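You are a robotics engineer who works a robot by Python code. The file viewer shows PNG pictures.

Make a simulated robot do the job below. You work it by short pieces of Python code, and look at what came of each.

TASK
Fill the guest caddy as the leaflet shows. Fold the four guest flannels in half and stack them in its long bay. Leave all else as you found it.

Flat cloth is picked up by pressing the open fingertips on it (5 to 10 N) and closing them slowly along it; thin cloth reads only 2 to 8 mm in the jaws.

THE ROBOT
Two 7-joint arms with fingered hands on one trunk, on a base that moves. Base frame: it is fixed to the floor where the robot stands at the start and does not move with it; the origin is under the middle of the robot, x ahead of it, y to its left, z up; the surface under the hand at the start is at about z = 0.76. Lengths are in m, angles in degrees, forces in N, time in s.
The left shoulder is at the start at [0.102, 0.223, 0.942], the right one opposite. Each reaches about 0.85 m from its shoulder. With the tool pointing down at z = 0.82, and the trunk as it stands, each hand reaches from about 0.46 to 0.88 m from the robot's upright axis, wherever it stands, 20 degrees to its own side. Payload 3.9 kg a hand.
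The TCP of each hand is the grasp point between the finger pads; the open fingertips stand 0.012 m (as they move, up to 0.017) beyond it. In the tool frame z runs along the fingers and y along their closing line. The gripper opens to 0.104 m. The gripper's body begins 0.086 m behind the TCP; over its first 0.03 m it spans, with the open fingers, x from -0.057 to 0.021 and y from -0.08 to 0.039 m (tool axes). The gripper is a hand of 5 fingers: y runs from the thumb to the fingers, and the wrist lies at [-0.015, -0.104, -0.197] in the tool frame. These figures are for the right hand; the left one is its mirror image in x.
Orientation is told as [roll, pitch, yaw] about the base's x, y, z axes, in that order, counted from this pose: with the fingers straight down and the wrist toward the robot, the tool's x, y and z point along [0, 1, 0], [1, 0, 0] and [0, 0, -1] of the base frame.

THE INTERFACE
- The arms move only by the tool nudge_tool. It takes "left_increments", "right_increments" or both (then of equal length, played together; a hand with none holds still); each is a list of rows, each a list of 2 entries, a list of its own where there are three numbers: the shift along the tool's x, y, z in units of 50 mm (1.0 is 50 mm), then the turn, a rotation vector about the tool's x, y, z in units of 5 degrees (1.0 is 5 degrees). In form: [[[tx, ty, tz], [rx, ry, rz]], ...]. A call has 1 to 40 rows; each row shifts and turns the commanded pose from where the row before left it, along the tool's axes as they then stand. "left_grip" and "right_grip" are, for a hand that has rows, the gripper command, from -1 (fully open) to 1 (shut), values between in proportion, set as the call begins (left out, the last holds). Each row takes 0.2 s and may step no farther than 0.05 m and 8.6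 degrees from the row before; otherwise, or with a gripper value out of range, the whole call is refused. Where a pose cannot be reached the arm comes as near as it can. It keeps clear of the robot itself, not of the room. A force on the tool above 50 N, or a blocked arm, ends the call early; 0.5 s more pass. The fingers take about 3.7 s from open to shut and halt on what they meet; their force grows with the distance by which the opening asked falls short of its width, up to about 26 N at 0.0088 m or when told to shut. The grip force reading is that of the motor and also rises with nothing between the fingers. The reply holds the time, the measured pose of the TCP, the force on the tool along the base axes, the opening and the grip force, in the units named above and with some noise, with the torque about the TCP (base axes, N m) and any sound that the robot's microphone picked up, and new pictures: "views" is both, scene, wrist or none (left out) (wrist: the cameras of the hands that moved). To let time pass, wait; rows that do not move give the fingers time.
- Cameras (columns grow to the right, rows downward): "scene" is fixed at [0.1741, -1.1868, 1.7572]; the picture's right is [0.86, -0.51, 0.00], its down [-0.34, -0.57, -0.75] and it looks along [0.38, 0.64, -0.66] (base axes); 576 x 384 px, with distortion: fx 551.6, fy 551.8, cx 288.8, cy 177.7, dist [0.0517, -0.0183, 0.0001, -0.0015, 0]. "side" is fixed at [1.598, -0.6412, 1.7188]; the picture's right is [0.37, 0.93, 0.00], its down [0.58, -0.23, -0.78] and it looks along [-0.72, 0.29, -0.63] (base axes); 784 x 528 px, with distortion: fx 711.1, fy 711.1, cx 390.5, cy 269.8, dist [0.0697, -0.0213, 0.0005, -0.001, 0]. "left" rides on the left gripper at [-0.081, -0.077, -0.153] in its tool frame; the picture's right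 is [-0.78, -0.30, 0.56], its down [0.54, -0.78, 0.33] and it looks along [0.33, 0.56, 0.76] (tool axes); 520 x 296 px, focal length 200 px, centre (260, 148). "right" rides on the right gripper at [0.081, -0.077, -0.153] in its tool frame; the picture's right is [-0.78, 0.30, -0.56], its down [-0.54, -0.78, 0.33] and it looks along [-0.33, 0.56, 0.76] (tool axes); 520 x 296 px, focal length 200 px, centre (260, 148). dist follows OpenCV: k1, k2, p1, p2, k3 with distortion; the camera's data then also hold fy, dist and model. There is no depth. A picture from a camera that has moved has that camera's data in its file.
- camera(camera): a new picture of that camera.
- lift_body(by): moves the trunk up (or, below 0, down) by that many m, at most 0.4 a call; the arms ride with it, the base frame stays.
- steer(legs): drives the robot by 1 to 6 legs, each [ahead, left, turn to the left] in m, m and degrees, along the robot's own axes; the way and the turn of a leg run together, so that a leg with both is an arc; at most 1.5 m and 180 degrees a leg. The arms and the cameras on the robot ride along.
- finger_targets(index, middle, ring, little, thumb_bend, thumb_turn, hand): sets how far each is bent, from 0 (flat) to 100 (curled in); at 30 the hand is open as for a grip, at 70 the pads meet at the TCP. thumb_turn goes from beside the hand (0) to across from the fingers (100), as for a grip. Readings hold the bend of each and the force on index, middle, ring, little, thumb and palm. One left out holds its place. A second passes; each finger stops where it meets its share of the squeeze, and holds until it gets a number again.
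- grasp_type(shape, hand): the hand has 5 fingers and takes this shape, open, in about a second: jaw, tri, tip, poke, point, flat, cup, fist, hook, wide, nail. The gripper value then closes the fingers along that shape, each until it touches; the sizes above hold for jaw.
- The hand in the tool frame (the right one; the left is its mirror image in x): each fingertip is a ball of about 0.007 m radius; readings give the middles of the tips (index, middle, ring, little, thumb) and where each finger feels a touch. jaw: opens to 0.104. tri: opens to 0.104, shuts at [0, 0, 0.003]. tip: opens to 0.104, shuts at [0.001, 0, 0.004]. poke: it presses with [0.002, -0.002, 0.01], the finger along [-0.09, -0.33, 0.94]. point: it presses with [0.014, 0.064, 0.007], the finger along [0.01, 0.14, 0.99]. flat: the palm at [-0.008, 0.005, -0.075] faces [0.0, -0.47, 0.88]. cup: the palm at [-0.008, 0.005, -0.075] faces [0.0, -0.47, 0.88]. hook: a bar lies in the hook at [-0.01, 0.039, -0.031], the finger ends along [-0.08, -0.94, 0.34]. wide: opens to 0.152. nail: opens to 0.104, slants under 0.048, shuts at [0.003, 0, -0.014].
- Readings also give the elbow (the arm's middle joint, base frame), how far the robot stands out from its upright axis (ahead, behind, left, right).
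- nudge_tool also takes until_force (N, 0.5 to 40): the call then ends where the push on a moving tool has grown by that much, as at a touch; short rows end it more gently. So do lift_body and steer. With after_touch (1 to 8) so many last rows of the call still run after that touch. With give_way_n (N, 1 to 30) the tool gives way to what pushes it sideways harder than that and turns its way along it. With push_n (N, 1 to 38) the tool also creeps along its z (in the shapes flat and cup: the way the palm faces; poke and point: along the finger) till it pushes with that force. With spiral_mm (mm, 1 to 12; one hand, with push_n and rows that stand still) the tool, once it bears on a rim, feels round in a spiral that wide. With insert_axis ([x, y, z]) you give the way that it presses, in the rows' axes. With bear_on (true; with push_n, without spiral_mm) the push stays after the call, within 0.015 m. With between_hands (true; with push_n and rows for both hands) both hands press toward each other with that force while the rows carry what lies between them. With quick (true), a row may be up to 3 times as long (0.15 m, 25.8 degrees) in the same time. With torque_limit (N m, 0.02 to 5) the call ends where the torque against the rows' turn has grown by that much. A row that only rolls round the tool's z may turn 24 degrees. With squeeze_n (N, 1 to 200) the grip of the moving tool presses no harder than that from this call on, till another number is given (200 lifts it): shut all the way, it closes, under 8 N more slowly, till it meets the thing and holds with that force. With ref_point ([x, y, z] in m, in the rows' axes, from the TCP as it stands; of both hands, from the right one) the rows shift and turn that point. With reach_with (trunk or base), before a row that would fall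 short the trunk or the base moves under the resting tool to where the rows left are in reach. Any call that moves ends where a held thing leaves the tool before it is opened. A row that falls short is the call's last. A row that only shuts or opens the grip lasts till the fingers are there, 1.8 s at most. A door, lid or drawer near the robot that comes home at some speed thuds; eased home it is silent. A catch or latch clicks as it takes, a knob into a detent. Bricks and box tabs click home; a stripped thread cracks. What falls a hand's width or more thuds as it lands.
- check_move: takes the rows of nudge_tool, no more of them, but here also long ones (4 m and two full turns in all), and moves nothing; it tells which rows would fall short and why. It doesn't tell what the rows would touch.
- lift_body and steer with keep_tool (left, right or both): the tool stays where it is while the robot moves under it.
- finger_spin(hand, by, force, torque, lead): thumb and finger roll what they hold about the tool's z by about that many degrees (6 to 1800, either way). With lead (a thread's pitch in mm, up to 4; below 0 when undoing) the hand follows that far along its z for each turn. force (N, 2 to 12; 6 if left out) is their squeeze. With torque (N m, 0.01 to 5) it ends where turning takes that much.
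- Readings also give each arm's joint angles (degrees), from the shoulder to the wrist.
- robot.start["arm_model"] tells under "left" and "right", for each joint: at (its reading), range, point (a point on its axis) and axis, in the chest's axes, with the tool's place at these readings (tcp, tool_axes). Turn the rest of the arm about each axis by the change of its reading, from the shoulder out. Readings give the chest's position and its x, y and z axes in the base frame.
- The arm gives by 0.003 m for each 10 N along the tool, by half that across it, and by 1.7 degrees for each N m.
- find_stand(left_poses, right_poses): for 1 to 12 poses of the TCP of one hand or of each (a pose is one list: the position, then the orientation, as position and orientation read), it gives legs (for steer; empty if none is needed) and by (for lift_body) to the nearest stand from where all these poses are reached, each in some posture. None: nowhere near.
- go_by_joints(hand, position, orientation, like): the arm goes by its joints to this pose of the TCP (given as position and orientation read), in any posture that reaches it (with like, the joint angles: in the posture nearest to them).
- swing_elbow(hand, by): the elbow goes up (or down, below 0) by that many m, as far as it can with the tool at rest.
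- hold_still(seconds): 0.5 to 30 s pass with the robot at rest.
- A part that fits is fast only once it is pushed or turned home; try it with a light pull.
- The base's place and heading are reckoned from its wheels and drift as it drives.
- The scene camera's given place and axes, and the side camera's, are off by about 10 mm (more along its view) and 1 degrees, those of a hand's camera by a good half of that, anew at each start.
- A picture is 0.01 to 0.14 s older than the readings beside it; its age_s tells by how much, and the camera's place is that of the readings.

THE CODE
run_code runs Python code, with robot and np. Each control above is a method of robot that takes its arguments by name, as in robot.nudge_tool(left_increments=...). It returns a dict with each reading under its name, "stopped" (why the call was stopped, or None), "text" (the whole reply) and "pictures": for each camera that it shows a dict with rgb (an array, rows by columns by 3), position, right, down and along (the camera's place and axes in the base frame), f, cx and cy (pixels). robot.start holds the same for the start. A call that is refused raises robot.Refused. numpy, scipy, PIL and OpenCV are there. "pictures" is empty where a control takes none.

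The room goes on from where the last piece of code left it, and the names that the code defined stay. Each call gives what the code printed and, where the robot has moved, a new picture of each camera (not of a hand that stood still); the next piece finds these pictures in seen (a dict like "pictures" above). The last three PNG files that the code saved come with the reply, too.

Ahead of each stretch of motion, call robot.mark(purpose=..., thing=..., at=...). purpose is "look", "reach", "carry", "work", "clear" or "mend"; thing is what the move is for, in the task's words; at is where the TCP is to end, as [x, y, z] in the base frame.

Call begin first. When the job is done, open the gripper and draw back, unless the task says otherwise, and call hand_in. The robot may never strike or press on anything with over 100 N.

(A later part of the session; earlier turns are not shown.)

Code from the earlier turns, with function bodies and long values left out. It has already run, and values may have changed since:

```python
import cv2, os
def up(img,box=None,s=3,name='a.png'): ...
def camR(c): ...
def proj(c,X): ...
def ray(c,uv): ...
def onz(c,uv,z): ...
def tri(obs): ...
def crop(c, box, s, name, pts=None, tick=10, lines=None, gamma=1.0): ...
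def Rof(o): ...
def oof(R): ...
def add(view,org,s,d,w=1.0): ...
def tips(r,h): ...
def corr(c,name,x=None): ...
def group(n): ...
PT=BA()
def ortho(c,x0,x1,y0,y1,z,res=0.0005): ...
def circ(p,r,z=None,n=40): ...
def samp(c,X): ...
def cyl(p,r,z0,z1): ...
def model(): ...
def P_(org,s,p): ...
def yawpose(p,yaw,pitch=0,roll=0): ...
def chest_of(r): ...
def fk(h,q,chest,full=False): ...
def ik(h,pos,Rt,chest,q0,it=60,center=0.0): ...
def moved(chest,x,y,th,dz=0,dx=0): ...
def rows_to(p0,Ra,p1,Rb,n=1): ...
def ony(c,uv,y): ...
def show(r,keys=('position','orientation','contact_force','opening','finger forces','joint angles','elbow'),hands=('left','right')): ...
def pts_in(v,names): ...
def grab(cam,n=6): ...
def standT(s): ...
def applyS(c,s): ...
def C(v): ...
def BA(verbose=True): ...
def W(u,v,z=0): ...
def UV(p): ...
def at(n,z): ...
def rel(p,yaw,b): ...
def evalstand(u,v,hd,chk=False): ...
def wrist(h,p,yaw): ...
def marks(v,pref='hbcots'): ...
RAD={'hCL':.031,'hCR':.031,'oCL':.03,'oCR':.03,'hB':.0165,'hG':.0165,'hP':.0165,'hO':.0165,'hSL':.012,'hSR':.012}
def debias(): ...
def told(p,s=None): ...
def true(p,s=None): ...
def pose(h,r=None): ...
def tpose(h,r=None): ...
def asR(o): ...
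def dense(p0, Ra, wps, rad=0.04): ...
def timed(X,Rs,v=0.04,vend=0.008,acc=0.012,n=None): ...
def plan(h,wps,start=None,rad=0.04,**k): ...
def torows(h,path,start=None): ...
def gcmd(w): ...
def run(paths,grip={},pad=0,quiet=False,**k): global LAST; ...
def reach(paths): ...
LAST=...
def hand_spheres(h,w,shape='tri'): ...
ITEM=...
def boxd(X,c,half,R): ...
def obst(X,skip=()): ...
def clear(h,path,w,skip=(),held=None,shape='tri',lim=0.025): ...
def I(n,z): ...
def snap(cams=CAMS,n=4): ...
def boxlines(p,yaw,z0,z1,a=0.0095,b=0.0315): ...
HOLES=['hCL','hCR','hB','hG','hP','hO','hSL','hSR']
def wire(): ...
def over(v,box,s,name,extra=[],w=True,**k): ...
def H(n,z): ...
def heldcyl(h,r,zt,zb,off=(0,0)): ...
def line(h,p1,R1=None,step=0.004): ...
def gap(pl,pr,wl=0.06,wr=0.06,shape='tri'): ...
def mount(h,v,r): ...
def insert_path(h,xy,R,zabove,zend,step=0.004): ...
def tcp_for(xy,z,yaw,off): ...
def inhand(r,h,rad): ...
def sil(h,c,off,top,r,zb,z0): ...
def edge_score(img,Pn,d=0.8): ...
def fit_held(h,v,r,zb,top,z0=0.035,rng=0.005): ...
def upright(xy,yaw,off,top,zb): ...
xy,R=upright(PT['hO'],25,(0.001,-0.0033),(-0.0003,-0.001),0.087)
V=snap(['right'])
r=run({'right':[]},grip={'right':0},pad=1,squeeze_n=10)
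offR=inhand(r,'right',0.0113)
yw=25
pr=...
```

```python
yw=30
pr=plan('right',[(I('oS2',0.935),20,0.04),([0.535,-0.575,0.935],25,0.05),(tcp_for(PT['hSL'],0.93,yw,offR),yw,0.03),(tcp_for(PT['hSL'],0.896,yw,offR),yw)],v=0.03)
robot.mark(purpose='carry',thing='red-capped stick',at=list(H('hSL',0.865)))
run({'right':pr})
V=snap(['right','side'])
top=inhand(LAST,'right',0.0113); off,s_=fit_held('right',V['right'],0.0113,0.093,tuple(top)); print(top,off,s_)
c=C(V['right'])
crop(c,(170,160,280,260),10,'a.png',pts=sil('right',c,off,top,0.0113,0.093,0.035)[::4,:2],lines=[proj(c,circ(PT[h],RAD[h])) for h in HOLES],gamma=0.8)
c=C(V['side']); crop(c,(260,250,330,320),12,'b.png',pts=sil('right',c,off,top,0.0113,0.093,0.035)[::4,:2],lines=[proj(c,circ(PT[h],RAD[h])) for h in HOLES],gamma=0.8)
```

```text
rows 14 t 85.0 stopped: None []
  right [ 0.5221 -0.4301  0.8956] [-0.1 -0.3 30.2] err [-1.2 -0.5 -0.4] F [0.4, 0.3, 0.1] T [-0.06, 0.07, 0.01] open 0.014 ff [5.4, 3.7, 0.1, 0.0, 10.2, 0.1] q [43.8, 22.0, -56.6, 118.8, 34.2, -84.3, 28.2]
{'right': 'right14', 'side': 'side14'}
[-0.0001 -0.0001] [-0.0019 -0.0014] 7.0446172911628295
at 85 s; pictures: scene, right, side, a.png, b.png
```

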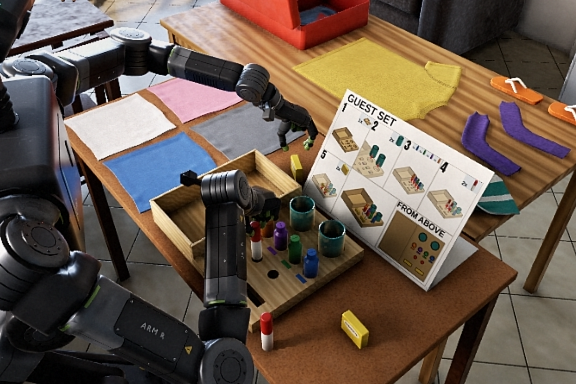

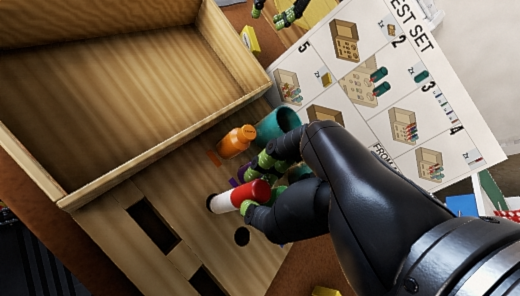

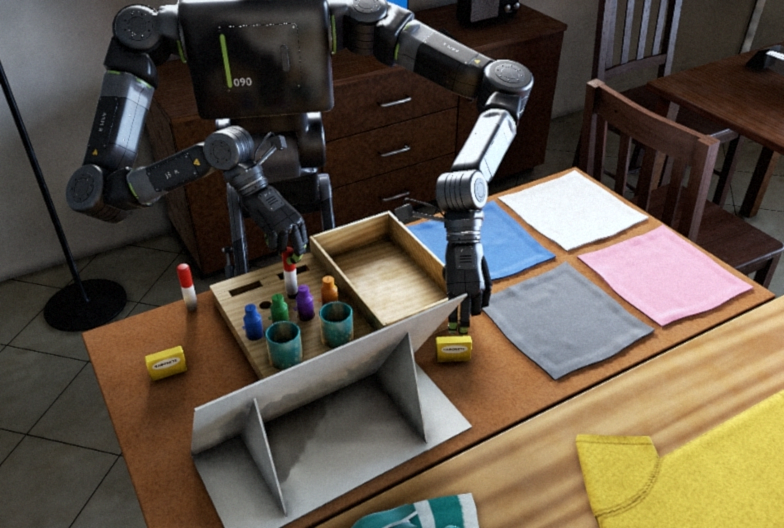

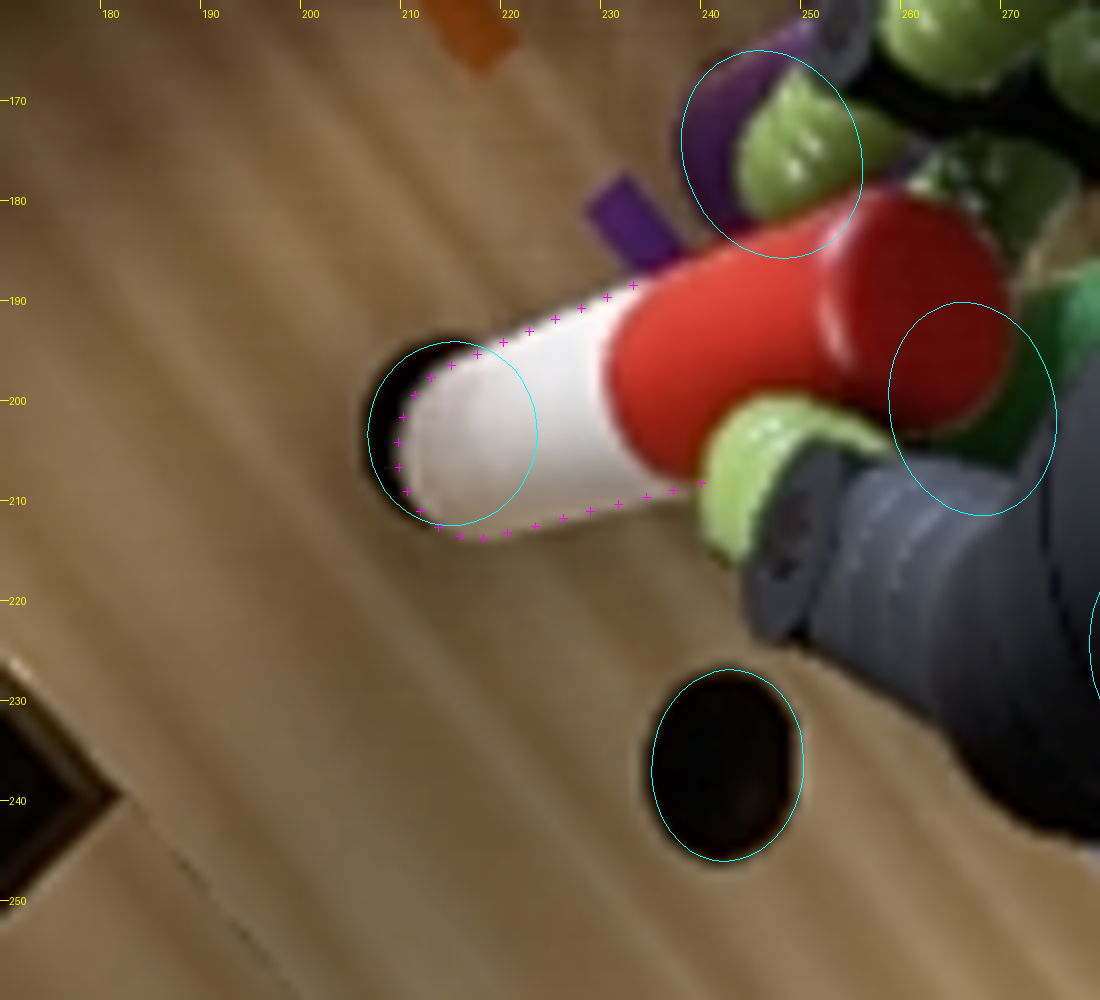

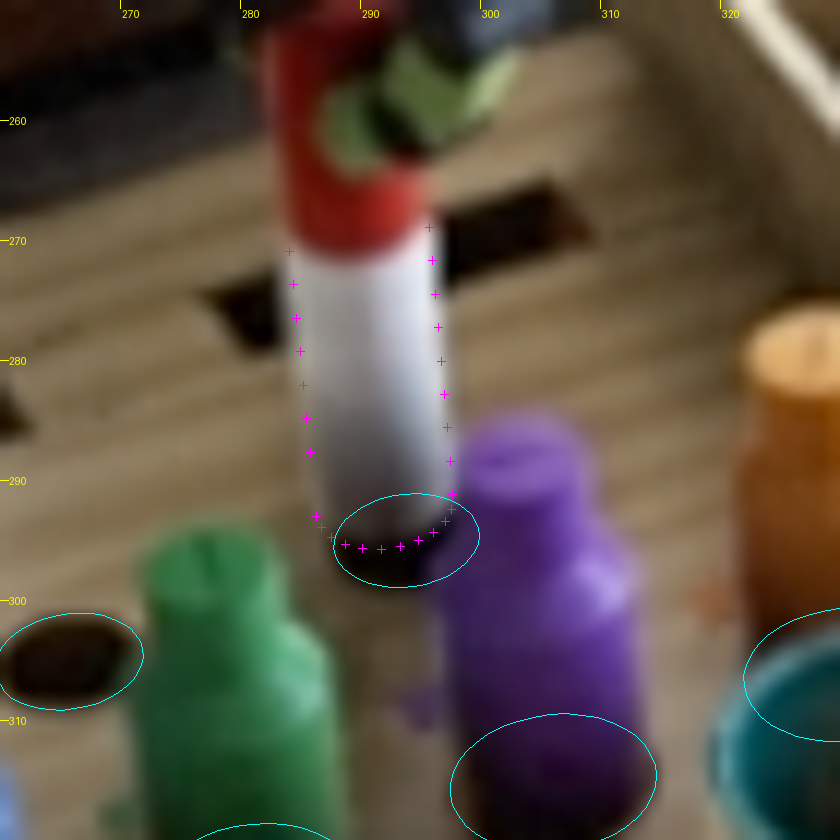

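```python
def fit_hole(v,h,arc=None):
    c=C(v); img=cv2.cvtColor(c['rgb'],cv2.COLOR_RGB2LAB).astype(np.float32); best=[]
    for dr in (0,0.0004,0.0008):
      for dx in np.arange(-0.002,0.0021,0.00025):
        for dy in np.arange(-0.002,0.0021,0.00025):
            A=proj(c,circ(PT[h]+[dx,dy,0],RAD[h]+dr,n=61)); d=np.diff(A,axis=0); L=np.linalg.norm(d,axis=1)
            Pn=np.c_[(A[1:]+A[:-1])/2,d[:,1]/L,-d[:,0]/L,L]
            if arc is not None: Pn=Pn[arc(Pn)]
            best.append((edge_score(img,Pn,0.6),dx,dy,dr))
    return np.array(max(best)[1:])
dh=fit_hole(V['right'],'hSR'); print(dh)
xy,R=upright(PT['hSL'][:2]+dh[:2]*0.8,30,off,top,0.093)
pr=insert_path('right',xy,R,0.892,0.857); pr.insert(1,pr[0])
r=run({'right':pr},until_force=2.5)
```

```text
[-0.0008  0.0005  0.0004]
rows 12 t 88.0 stopped: stopped in row 12 (right hand): the force on the tool changed by as much as was asked; the commanded pose now lies on the row's line, as far along as the tool got []
  right [ 0.5241 -0.4287  0.8646] [ 1.2 -0.9 29.8] err [1.  0.3 8.6] F [-0.2, 0.1, 1.1] T [-0.04, 0.01, -0.01] open 0.014 ff [5.8, 4.0, 0.0, 0.1, 11.1, 0.0] q [40.1, 22.8, -57.5, 116.3, 31.6, -78.6, 27.4]
at 88 s; pictures: scene, right, side
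```

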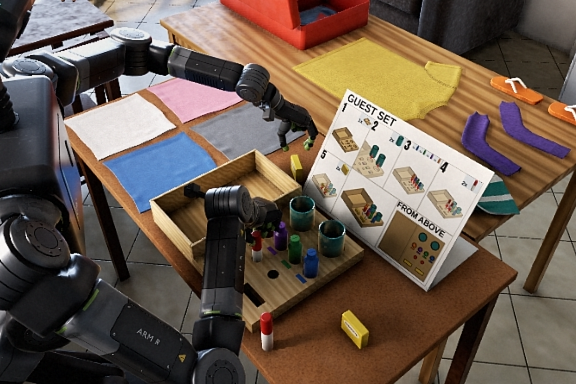

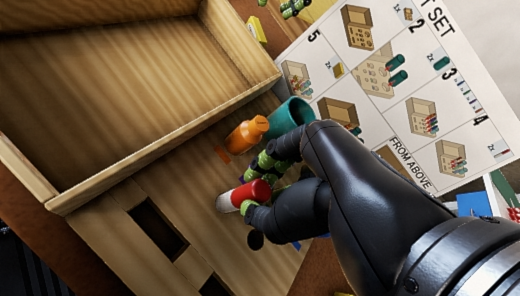

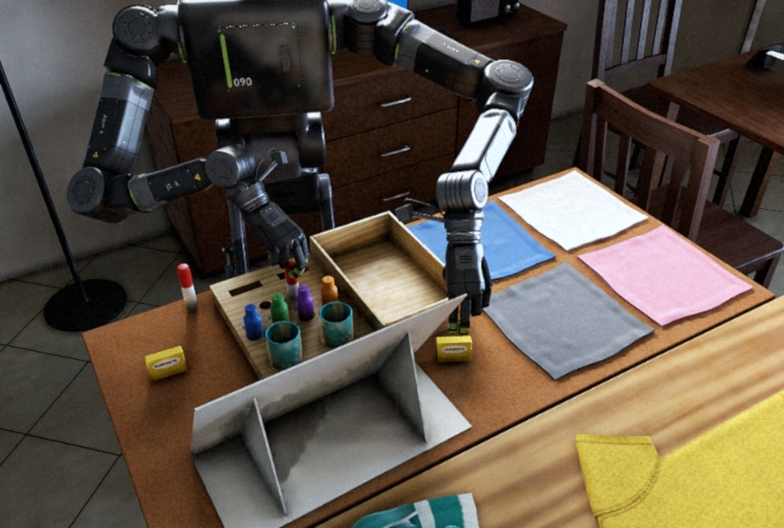

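```python
ITEM['oS2']['p']=PT['hSL'][:2].copy(); ITEM['oS2']['top']=0.875
robot.mark(purpose='clear',thing='red-capped stick',at=list(H('hSL',0.92)))
r=run({'right':[]},grip={'right':0.038},pad=1)
pr=plan('right',[(H('hSL',0.922),30,0.025),(I('oS1',0.92),20,0.03),(I('oS1',0.892),20)])
clear('right',pr,0.038); reach({'right':pr+[(I('oS1',0.855),asR(20)),(I('oS1',0.9),asR(20)),(I('oS1',0.92),asR(20))]}); clear('right',[(I('oS1',0.855),asR(20))],0.04)
```

```text
rows 1 t 89.7 stopped: None []
  right [ 0.5234 -0.4292  0.8644] [ 1.2 -0.9 29.8] err None F [0.1, 0.2, 0.3] T [-0.04, 0.03, 0.0] open 0.038 ff [0.1, 0.1, 0.0, 0.1, 0.0, 0.0] q [40.0, 22.9, -57.5, 116.5, 31.6, -78.6, 27.4]
right clear {'oP': (18, 0), 'oS1': (15, 9), 'oS2': (6, 0)} of 10
n 13 ['every row is in reach']
right clear {'oS1': (8, 0)} of 1
at 90 s; pictures: scene, right, side
```

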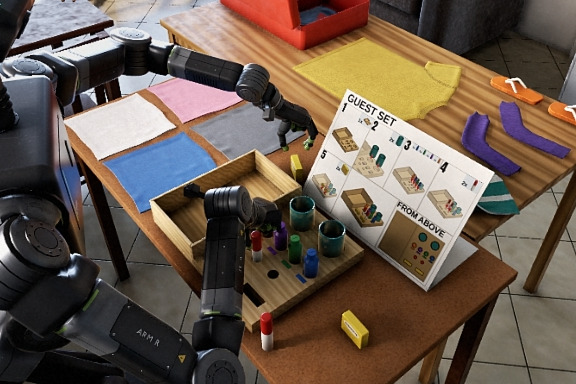

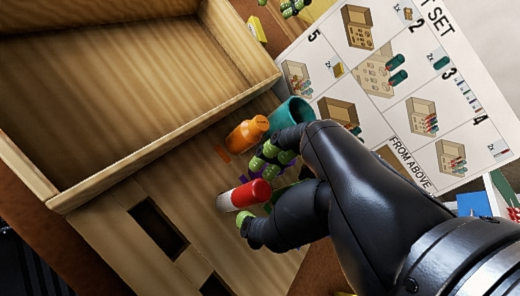

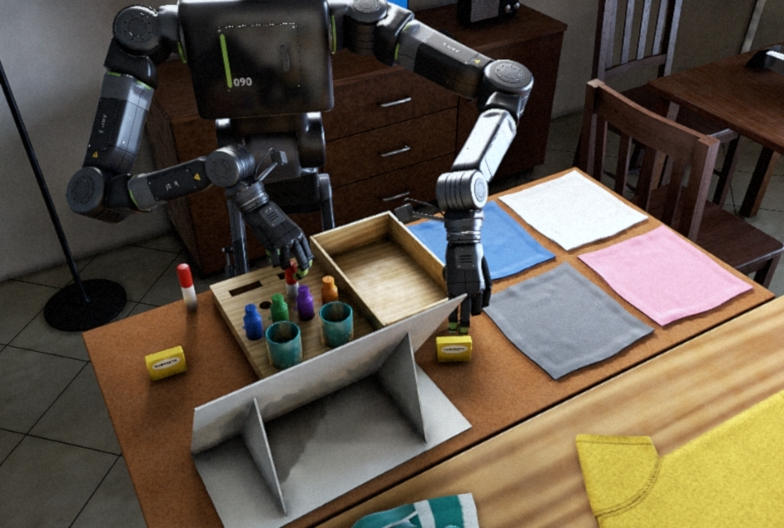

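```python
robot.mark(purpose='reach',thing='red-capped stick',at=list(I('oS1',0.855)))
run({'right':pr})
V=snap(['right']); over(V['right'],(100,100,320,270),5.5,'b.png')
```

```text
rows 10 t 92.2 stopped: None []
  right [ 0.4439 -0.6217  0.8922] [ 0.3  0.2 20.1] err [-0.5 -0.9  0.2] F [0.2, 0.1, 0.5] T [-0.03, 0.07, 0.02] open 0.0378 ff [0.0, 0.0, 0.0, 0.0, 0.0, 0.1] q [23.9, 59.0, -35.5, 134.8, 47.4, -69.6, 25.9]
{'right': 'right15'}
at 92 s; pictures: scene, right, side, b.png
```

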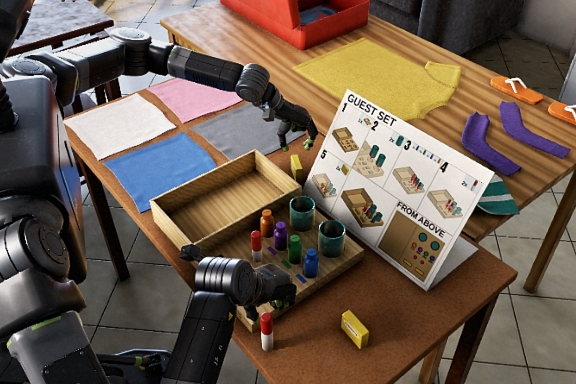

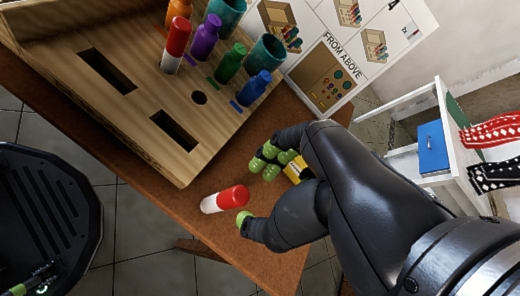

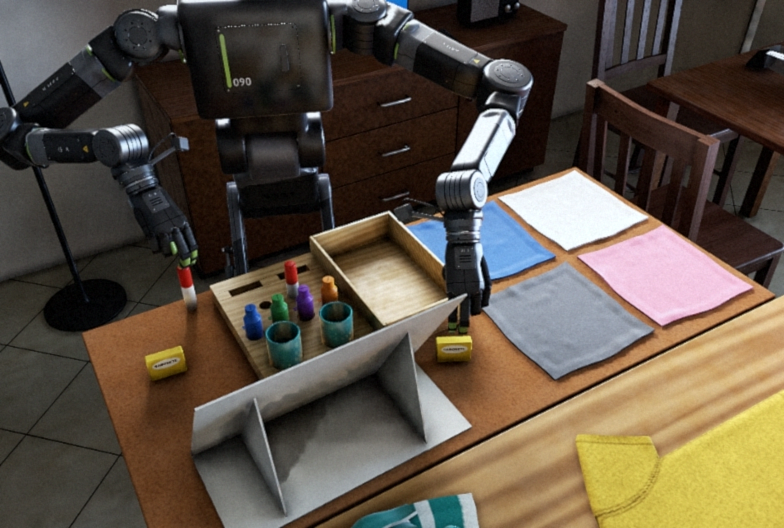

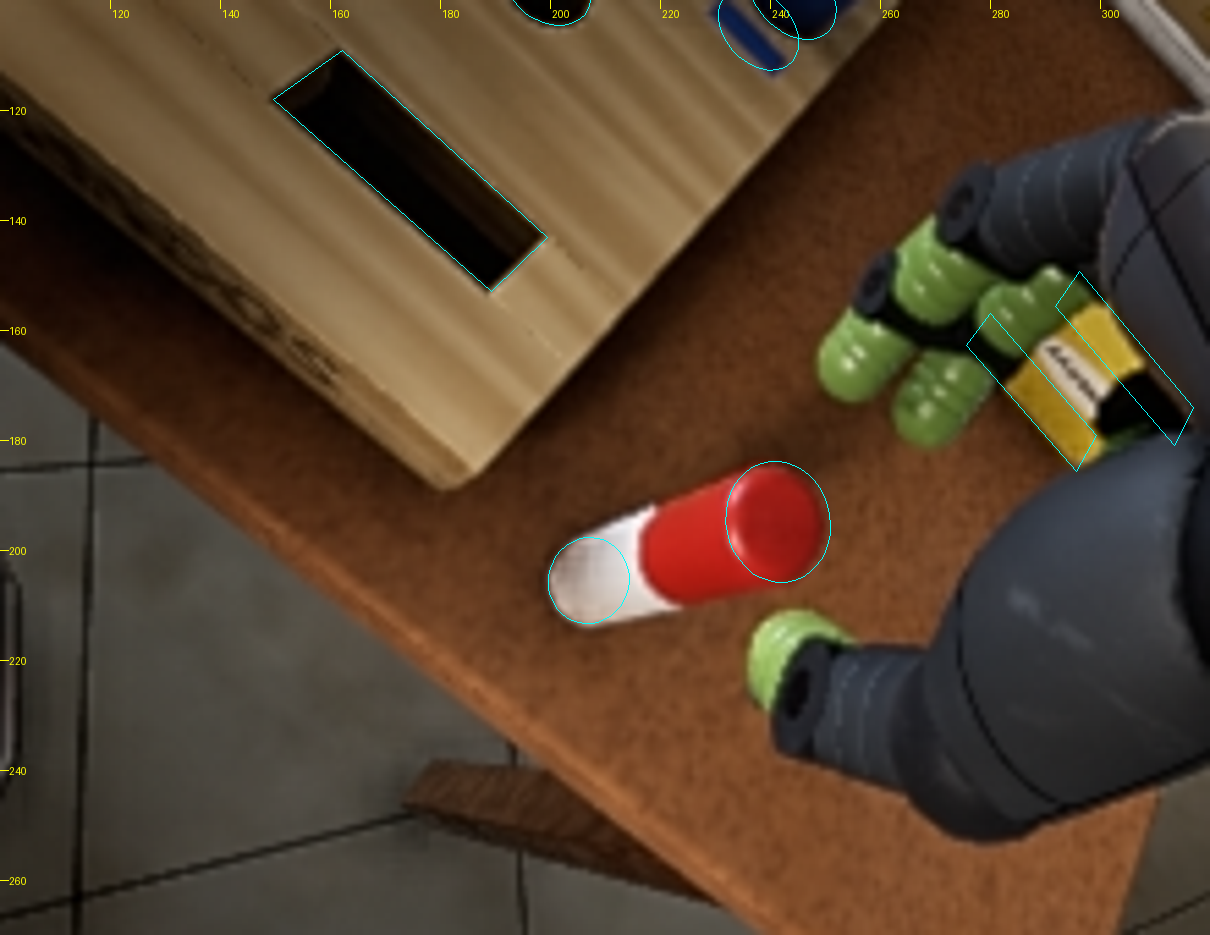

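```python
run({'right':plan('right',[(I('oS1',0.8545)+[-0.0005,-0.0002,0],20)])})
r=run({'right':[]},grip={'right':0},pad=1,squeeze_n=10)
offR=inhand(r,'right',0.0113); print(offR,r['right_touch'])
assert 0.009<r['right_opening']<0.02 and min(r['right_finger forces'][:2])>1.5
yw=22
pr=plan('right',[(I('oS1',0.925),20,0.03),(tcp_for(PT['hSR'],0.925,yw,offR),yw,0.03),(tcp_for(PT['hSR'],0.896,yw,offR),yw)],v=0.03)
clear('right',pr,0.02,skip=('oS1',),held=(0.0115,0.092)); reach({'right':pr+[(H('hSR',0.864),asR(yw))]}); clear('right',[(H('hSR',0.864),asR(yw))],0.038)
robot.mark(purpose='carry',thing='red-capped stick',at=list(H('hSR',0.865)))
run({'right':pr})
V=snap(['right','side'])
top=inhand(LAST,'right',0.0113); off,s_=fit_held('right',V['right'],0.0113,0.0925,tuple(top)); print(top,off,s_)
c=C(V['right'])
crop(c,(170,160,280,260),10,'a.png',pts=sil('right',c,off,top,0.0113,0.0925,0.035)[::4,:2],lines=[proj(c,circ(PT[h],RAD[h])) for h in HOLES],gamma=0.8)
c=C(V['side']); crop(c,(235,260,305,330),12,'b.png',pts=sil('right',c,off,top,0.0113,0.0925,0.035)[::4,:2],lines=[proj(c,circ(PT[h],RAD[h])) for h in HOLES],gamma=0.8)
```

```text
rows 3 t 93.9 stopped: None []
  right [ 0.445  -0.6199  0.8547] [-0.1  0.  20. ] err [1.1 1.1 0.2] F [0.0, 0.3, 0.5] T [-0.06, 0.04, -0.01] open 0.0378 ff [0.0, 0.1, 0.1, 0.1, 0.0, 0.0] q [19.5, 57.4, -37.9, 131.8, 41.3, -64.9, 24.9]
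rows 1 t 95.8 stopped: None []
  right [ 0.445  -0.62    0.8546] [-0.1  0.1 20. ] err None F [0.3, 0.2, 0.2] T [-0.04, 0.05, 0.01] open 0.0164 ff [3.2, 4.1, 0.0, 0.0, 7.1, 0.1] q [19.5, 57.4, -37.9, 131.8, 41.3, -64.9, 24.9]
[-0.0003  0.0008] [[0.0062, 0.0102, 0.0035], [-0.0061, 0.0111, 0.0031], None, None, [-0.0007, -0.011, 0.0031]]
right clear {'held-deck': (8, 9)} of 10
n 11 ['every row is in reach']
right clear {'oG': (12, 0)} of 1
rows 10 t 99.0 stopped: None []
  right [ 0.5311 -0.4895  0.8959] [-0.1 -0.2 21.9] err [-0.6 -0.5 -0.1] F [0.1, 0.0, 0.0] T [-0.01, 0.03, 0.01] open 0.0164 ff [3.2, 4.0, 0.0, 0.0, 6.9, 0.1] q [41.3, 28.3, -51.2, 120.5, 34.2, -84.5, 30.2]
{'right': 'right16', 'side': 'side16'}
[-0.0002  0.0007] [-0.0012 -0.0015] 6.431857281627948
at 99 s; pictures: scene, right, side, a.png, b.png
```

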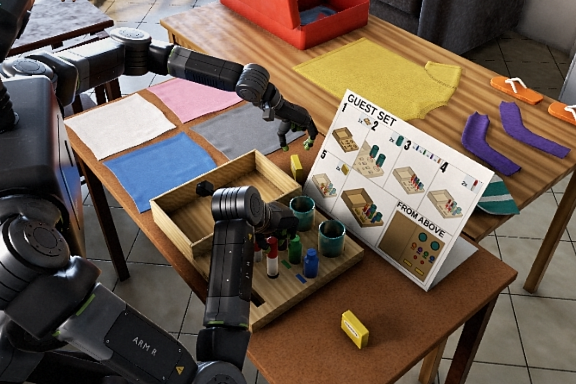

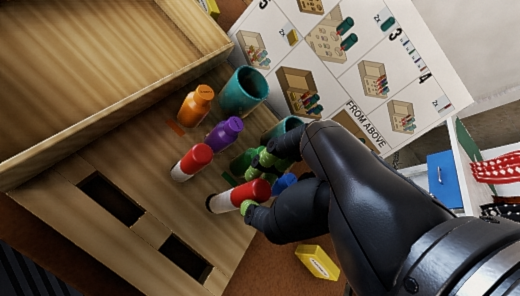

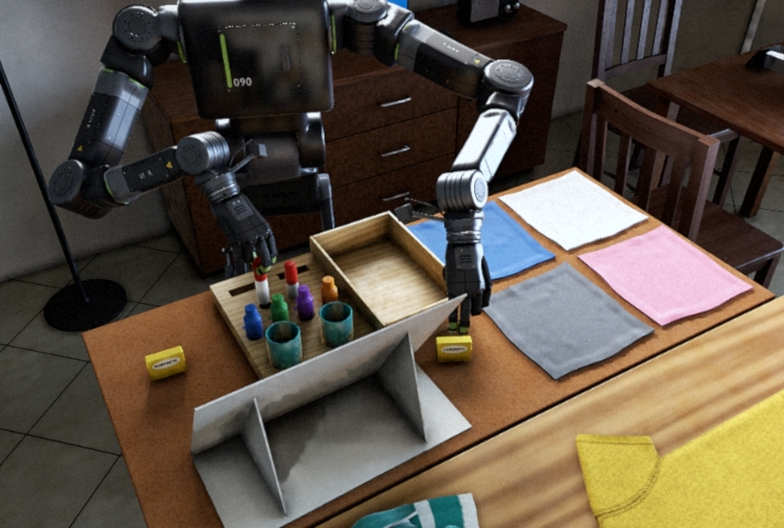

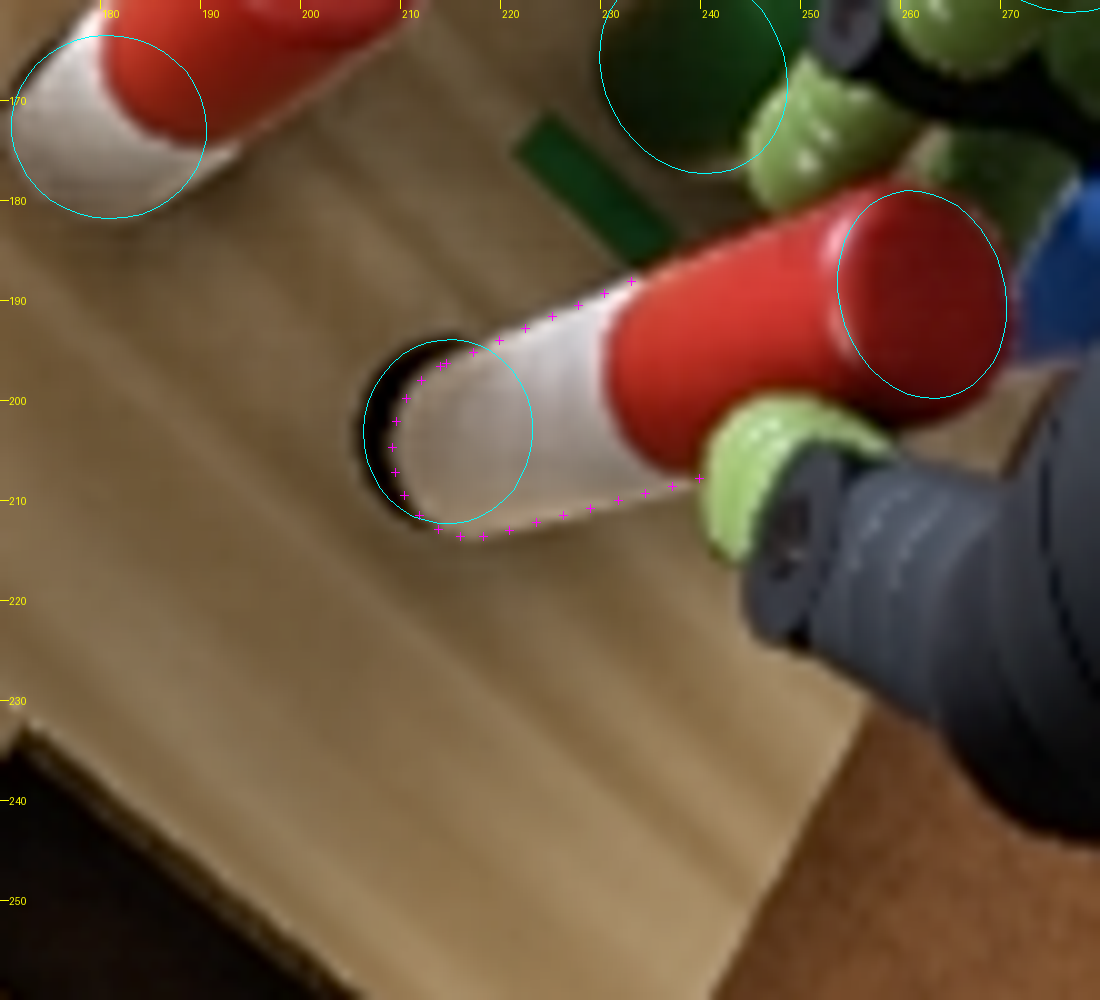

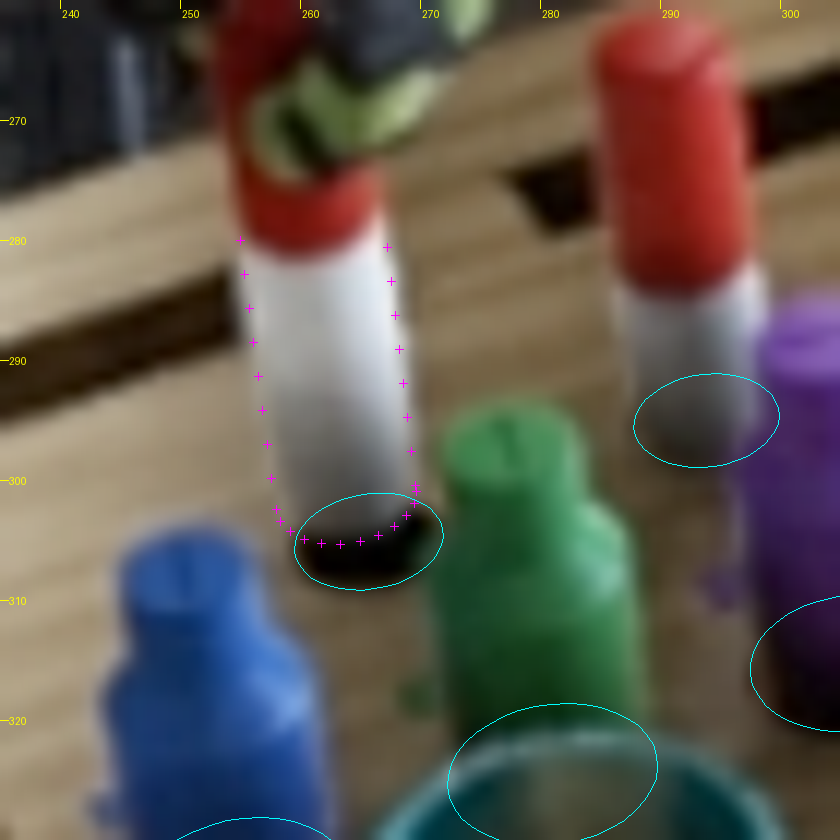

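```python
xy,R=upright(PT['hSR'][:2]+dh[:2]*0.9,22,off,top,0.0925)
pr=insert_path('right',xy,R,0.892,0.857); pr.insert(1,pr[0])
r=run({'right':pr},until_force=2.5)
V=snap(['scene'])
p,R=tpose('left')
G=[p+np.array([[0,y,z] for z in (0.01,-0.1)])@R.T for y in (-0.05,-0.04,0.04,0.05,0.06)]+[p+np.array([[0,y,z] for y in (-0.06,0.06)])@R.T for z in (0,-0.02,-0.04,-0.06,-0.08)]
over(V['scene'],(260,85,340,165),12,'a.png',G,w=False,gamma=0.6)
```

```text
rows 12 t 101.9 stopped: stopped in row 12 (right hand): the force on the tool changed by as much as was asked; the commanded pose now lies on the row's line, as far along as the tool got []
  right [ 0.5308 -0.4881  0.864 ] [ 0.5 -1.1 21.9] err [-0.3  0.4  8. ] F [-0.1, 0.0, 0.8] T [-0.01, 0.02, 0.01] open 0.0158 ff [3.6, 5.1, 0.0, 0.0, 8.1, 0.0] q [37.2, 29.2, -52.4, 118.7, 30.7, -78.6, 29.4]
{'scene': 'scene17'}
at 102 s; pictures: scene, right, side, a.png
```

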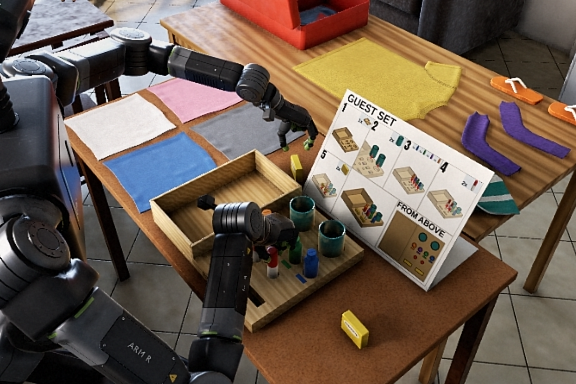

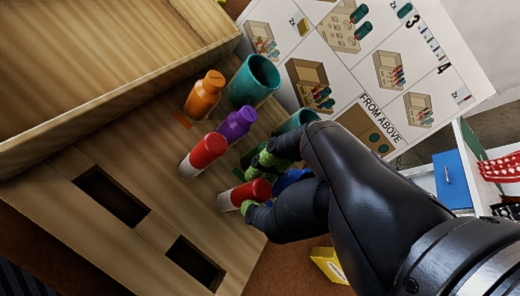

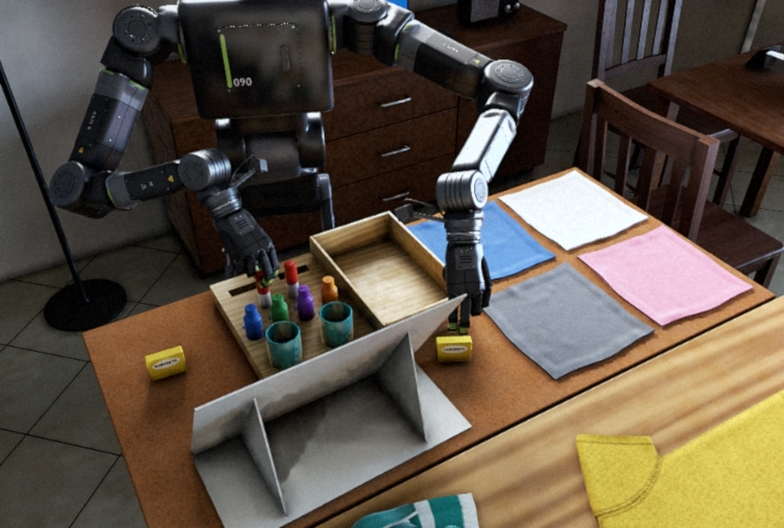

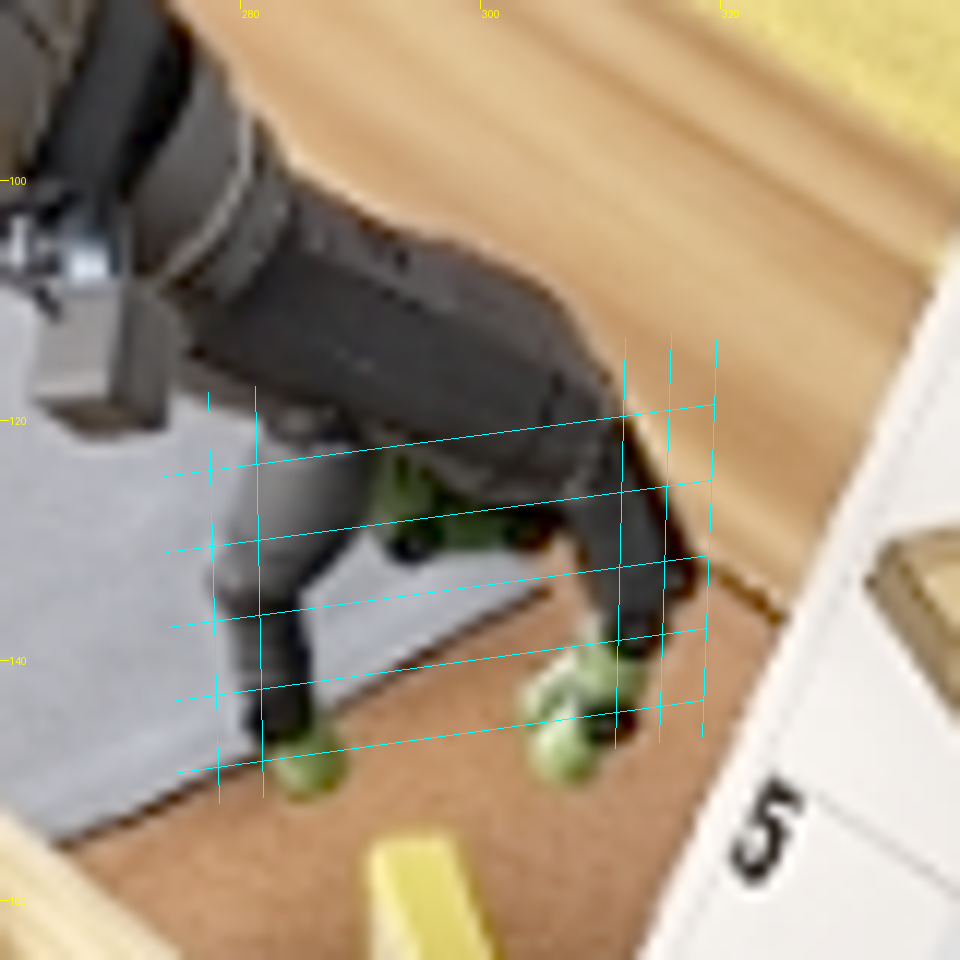

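```python
ITEM['oS1']['p']=PT['hSR'][:2].copy(); ITEM['oS1']['top']=0.875
ITEM['soapL']['p']=ITEM['soapL']['p']+np.array([0.0006,0.0008])
ys=ITEM['soapL']['yaw']; yr=ITEM['soapR']['yaw']
pl=plan('left',[(I('soapL',0.8035),ys)],v=0.014)
clear('left',pl,0.04)
robot.mark(purpose='reach',thing='soap',at=list(I('soapL',0.8035)))
run({'left':pl,'right':[]},grip={'right':0.038})
pr=plan('right',[(H('hSR',0.922),22,0.025),(I('soapR',0.92),yr,0.04),(I('soapR',0.85),yr)])
clear('right',pr,0.038); reach({'right':pr})
V=snap(['left']); over(V['left'],(220,130,380,260),7,'b.png')
```

```text
left clear {'table': (25, 4), 'wallF': (24, 3), 'soapL': (9, 2)} of 5
rows 5 t 103.4 stopped: None []
  left [ 0.7705 -0.1945  0.8041] [  0.1  -0.2 -18.5] err [-0.  -0.1  0.6] F [0.0, 0.0, 0.1] T [-0.01, 0.01, 0.01] open 0.0402 ff [0.0, 0.0, 0.1, 0.1, 0.0, 0.0] q [64.3, 48.7, -81.3, 79.3, 52.0, -42.7, 37.0]
  right [ 0.5304 -0.4881  0.864 ] [ 0.5 -1.1 21.9] err None F [0.2, -0.1, 0.5] T [-0.02, 0.07, 0.02] open 0.0368 ff [0.1, 0.1, 0.0, 0.0, 0.1, 0.1] q [37.2, 29.2, -52.4, 118.7, 30.7, -78.6, 29.4]
right clear {'oG': (19, 0), 'oS1': (7, 0)} of 12
n 12 ['every row is in reach']
{'left': 'left18'}
at 103 s; pictures: scene, right, left, side, b.png
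```

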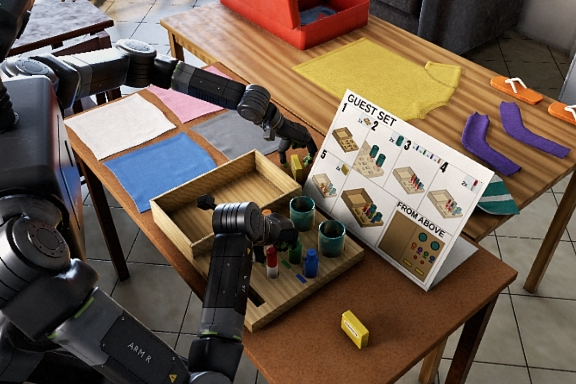

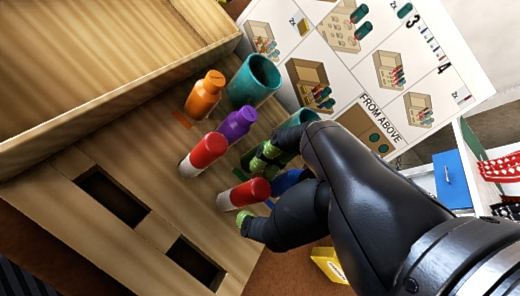

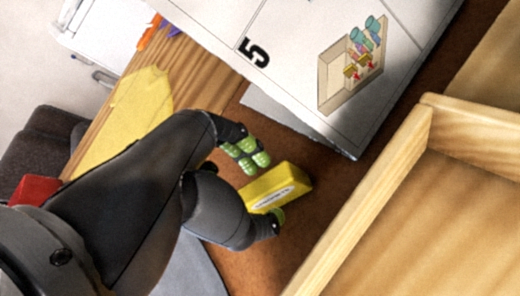

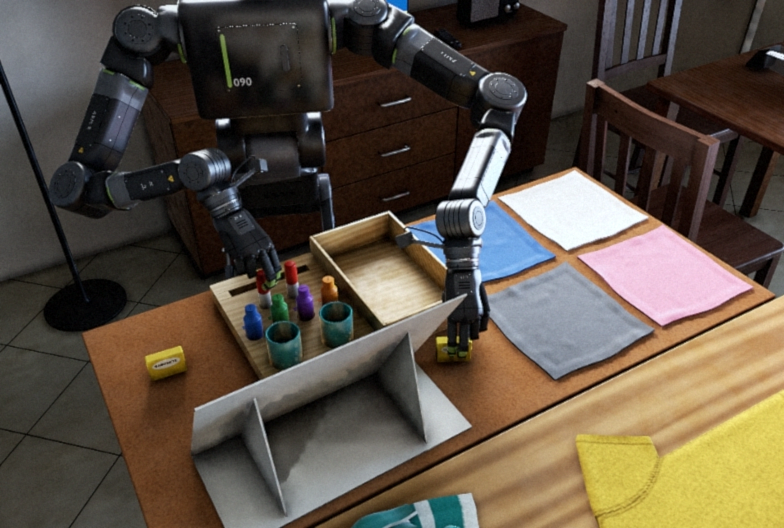

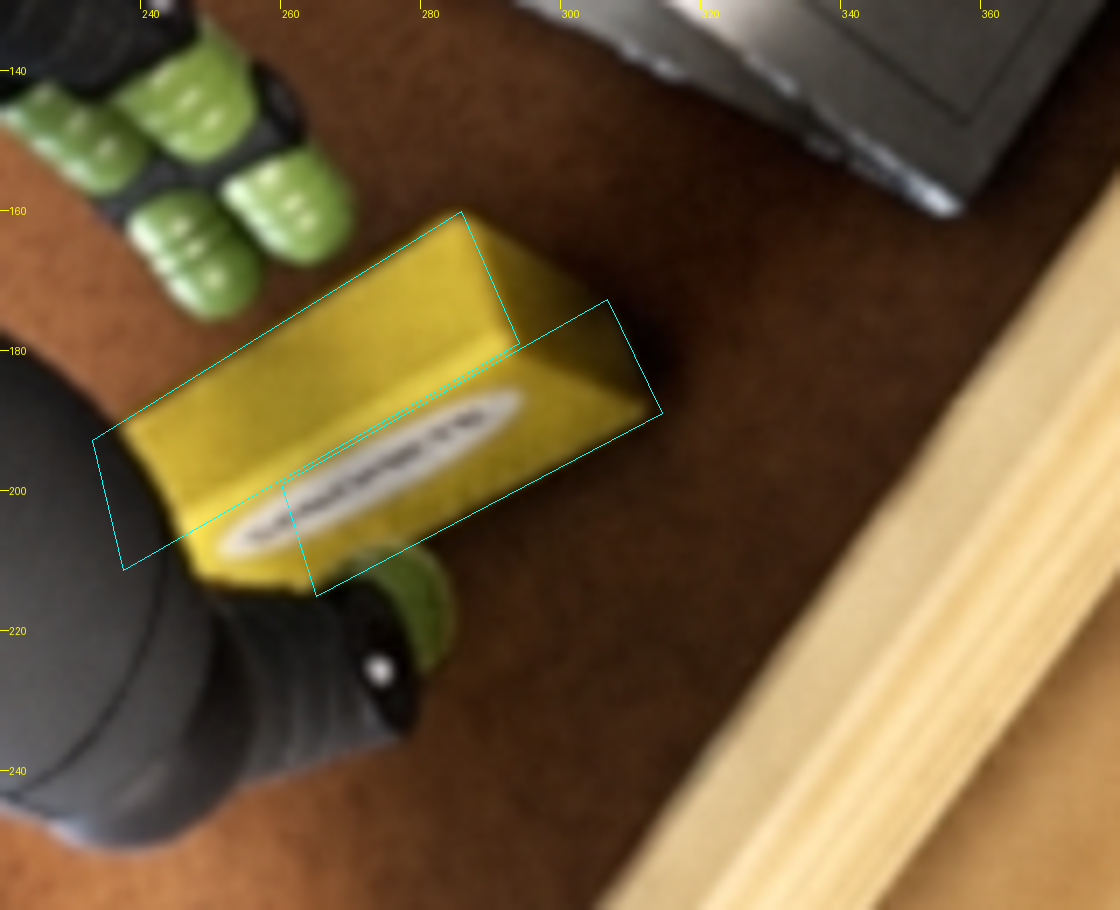

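```python
r=run({'left':[],'right':pr},grip={'left':0},squeeze_n=10)
print(r['left_touch'],r['left_fingertips'])
for k in 'LR':
    Q=np.array([PT['s'+k+c] for c in ['nl','fl','fr','nr']]); d=(Q[0]+Q[1]-Q[2]-Q[3])/2; PT['slot'+k]=Q.mean(0)
    print(k,Q.mean(0),np.degrees(np.arctan2(d[1],d[0]))-90,np.linalg.norm(d),np.linalg.norm((Q[1]+Q[2]-Q[0]-Q[3])/2))
d=PT['slotL']-PT['slotR']; print(np.degrees(np.arctan2(d[1],d[0]))-90); d=PT['hO']-PT['hB']; print(np.degrees(np.arctan2(d[1],d[0]))-90)
YS=8.4
pl=plan('left',[(I('soapL',0.905),ys,0.04),([0.50,-0.31,0.91],0,0.08),(H('slotL',0.905),YS,0.025),(H('slotL',0.845),YS)],v=0.035)
pr=plan('right',[(I('soapR',0.8035),yr)],v=0.012)
clear('left',pl+[(H('slotL',0.8135),asR(YS))],0.02,skip=('soapL',),held=(0.031,0.042)); reach({'left':pl+[(H('slotL',0.8135),asR(YS))],'right':pr}); gap(pl,pr,0.02,0.04)
V=snap(['left','right']); over(V['left'],(220,130,380,260),7,'a.png'); over(V['right'],(150,140,290,260),8,'b.png')
```

```text
rows 12 t 106.5 stopped: None []
  left [ 0.7701 -0.1947  0.8037] [  0.2  -0.2 -18.5] err None F [0.1, 0.0, 0.3] T [-0.01, 0.04, 0.01] open 0.016 ff [4.4, 4.1, 0.0, 0.0, 8.6, 0.1] q [64.2, 48.8, -81.3, 79.4, 51.9, -42.6, 37.2]
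  right [ 0.6099 -0.6892  0.85  ] [ 0.  -0.2  3.4] err [ 0.7 -0.1 -0. ] F [-0.2, -0.1, 0.2] T [0.0, -0.01, 0.01] open 0.0372 ff [0.0, 0.1, 0.0, 0.1, 0.0, 0.1] q [37.8, 39.8, -38.2, 98.4, 39.7, -68.4, 20.8]
[[-0.0078, 0.01, 0.0045], [0.0085, 0.0086, 0.0048], None, None, [-0.0004, -0.0104, 0.0027]] [[-0.0081, 0.0137, 0.0035], [0.0088, 0.0137, 0.0035], [0.025, -0.0044, -0.0651], [0.0372, -0.0054, -0.0709], [0.0002, -0.0159, 0.0029]]
L [ 0.4522 -0.4112  0.795 ] 8.339897295934875 0.06629510743364314 0.021284476764675132
R [ 0.4673 -0.5139  0.795 ] 8.35818132914494 0.06542660947121706 0.02114417574769943
8.401230303580974
8.41781077384455
left clear {'deck': (3, 18), 'wallR': (13, 18), 'oS2': (13, 17), 'held-deck': (-24, 18)} of 19
n 19 ['every row is in reach']
hand gap 0.133 17
{'left': 'left19', 'right': 'right19'}
at 106 s; pictures: scene, right, left, side, a.png, b.png
```

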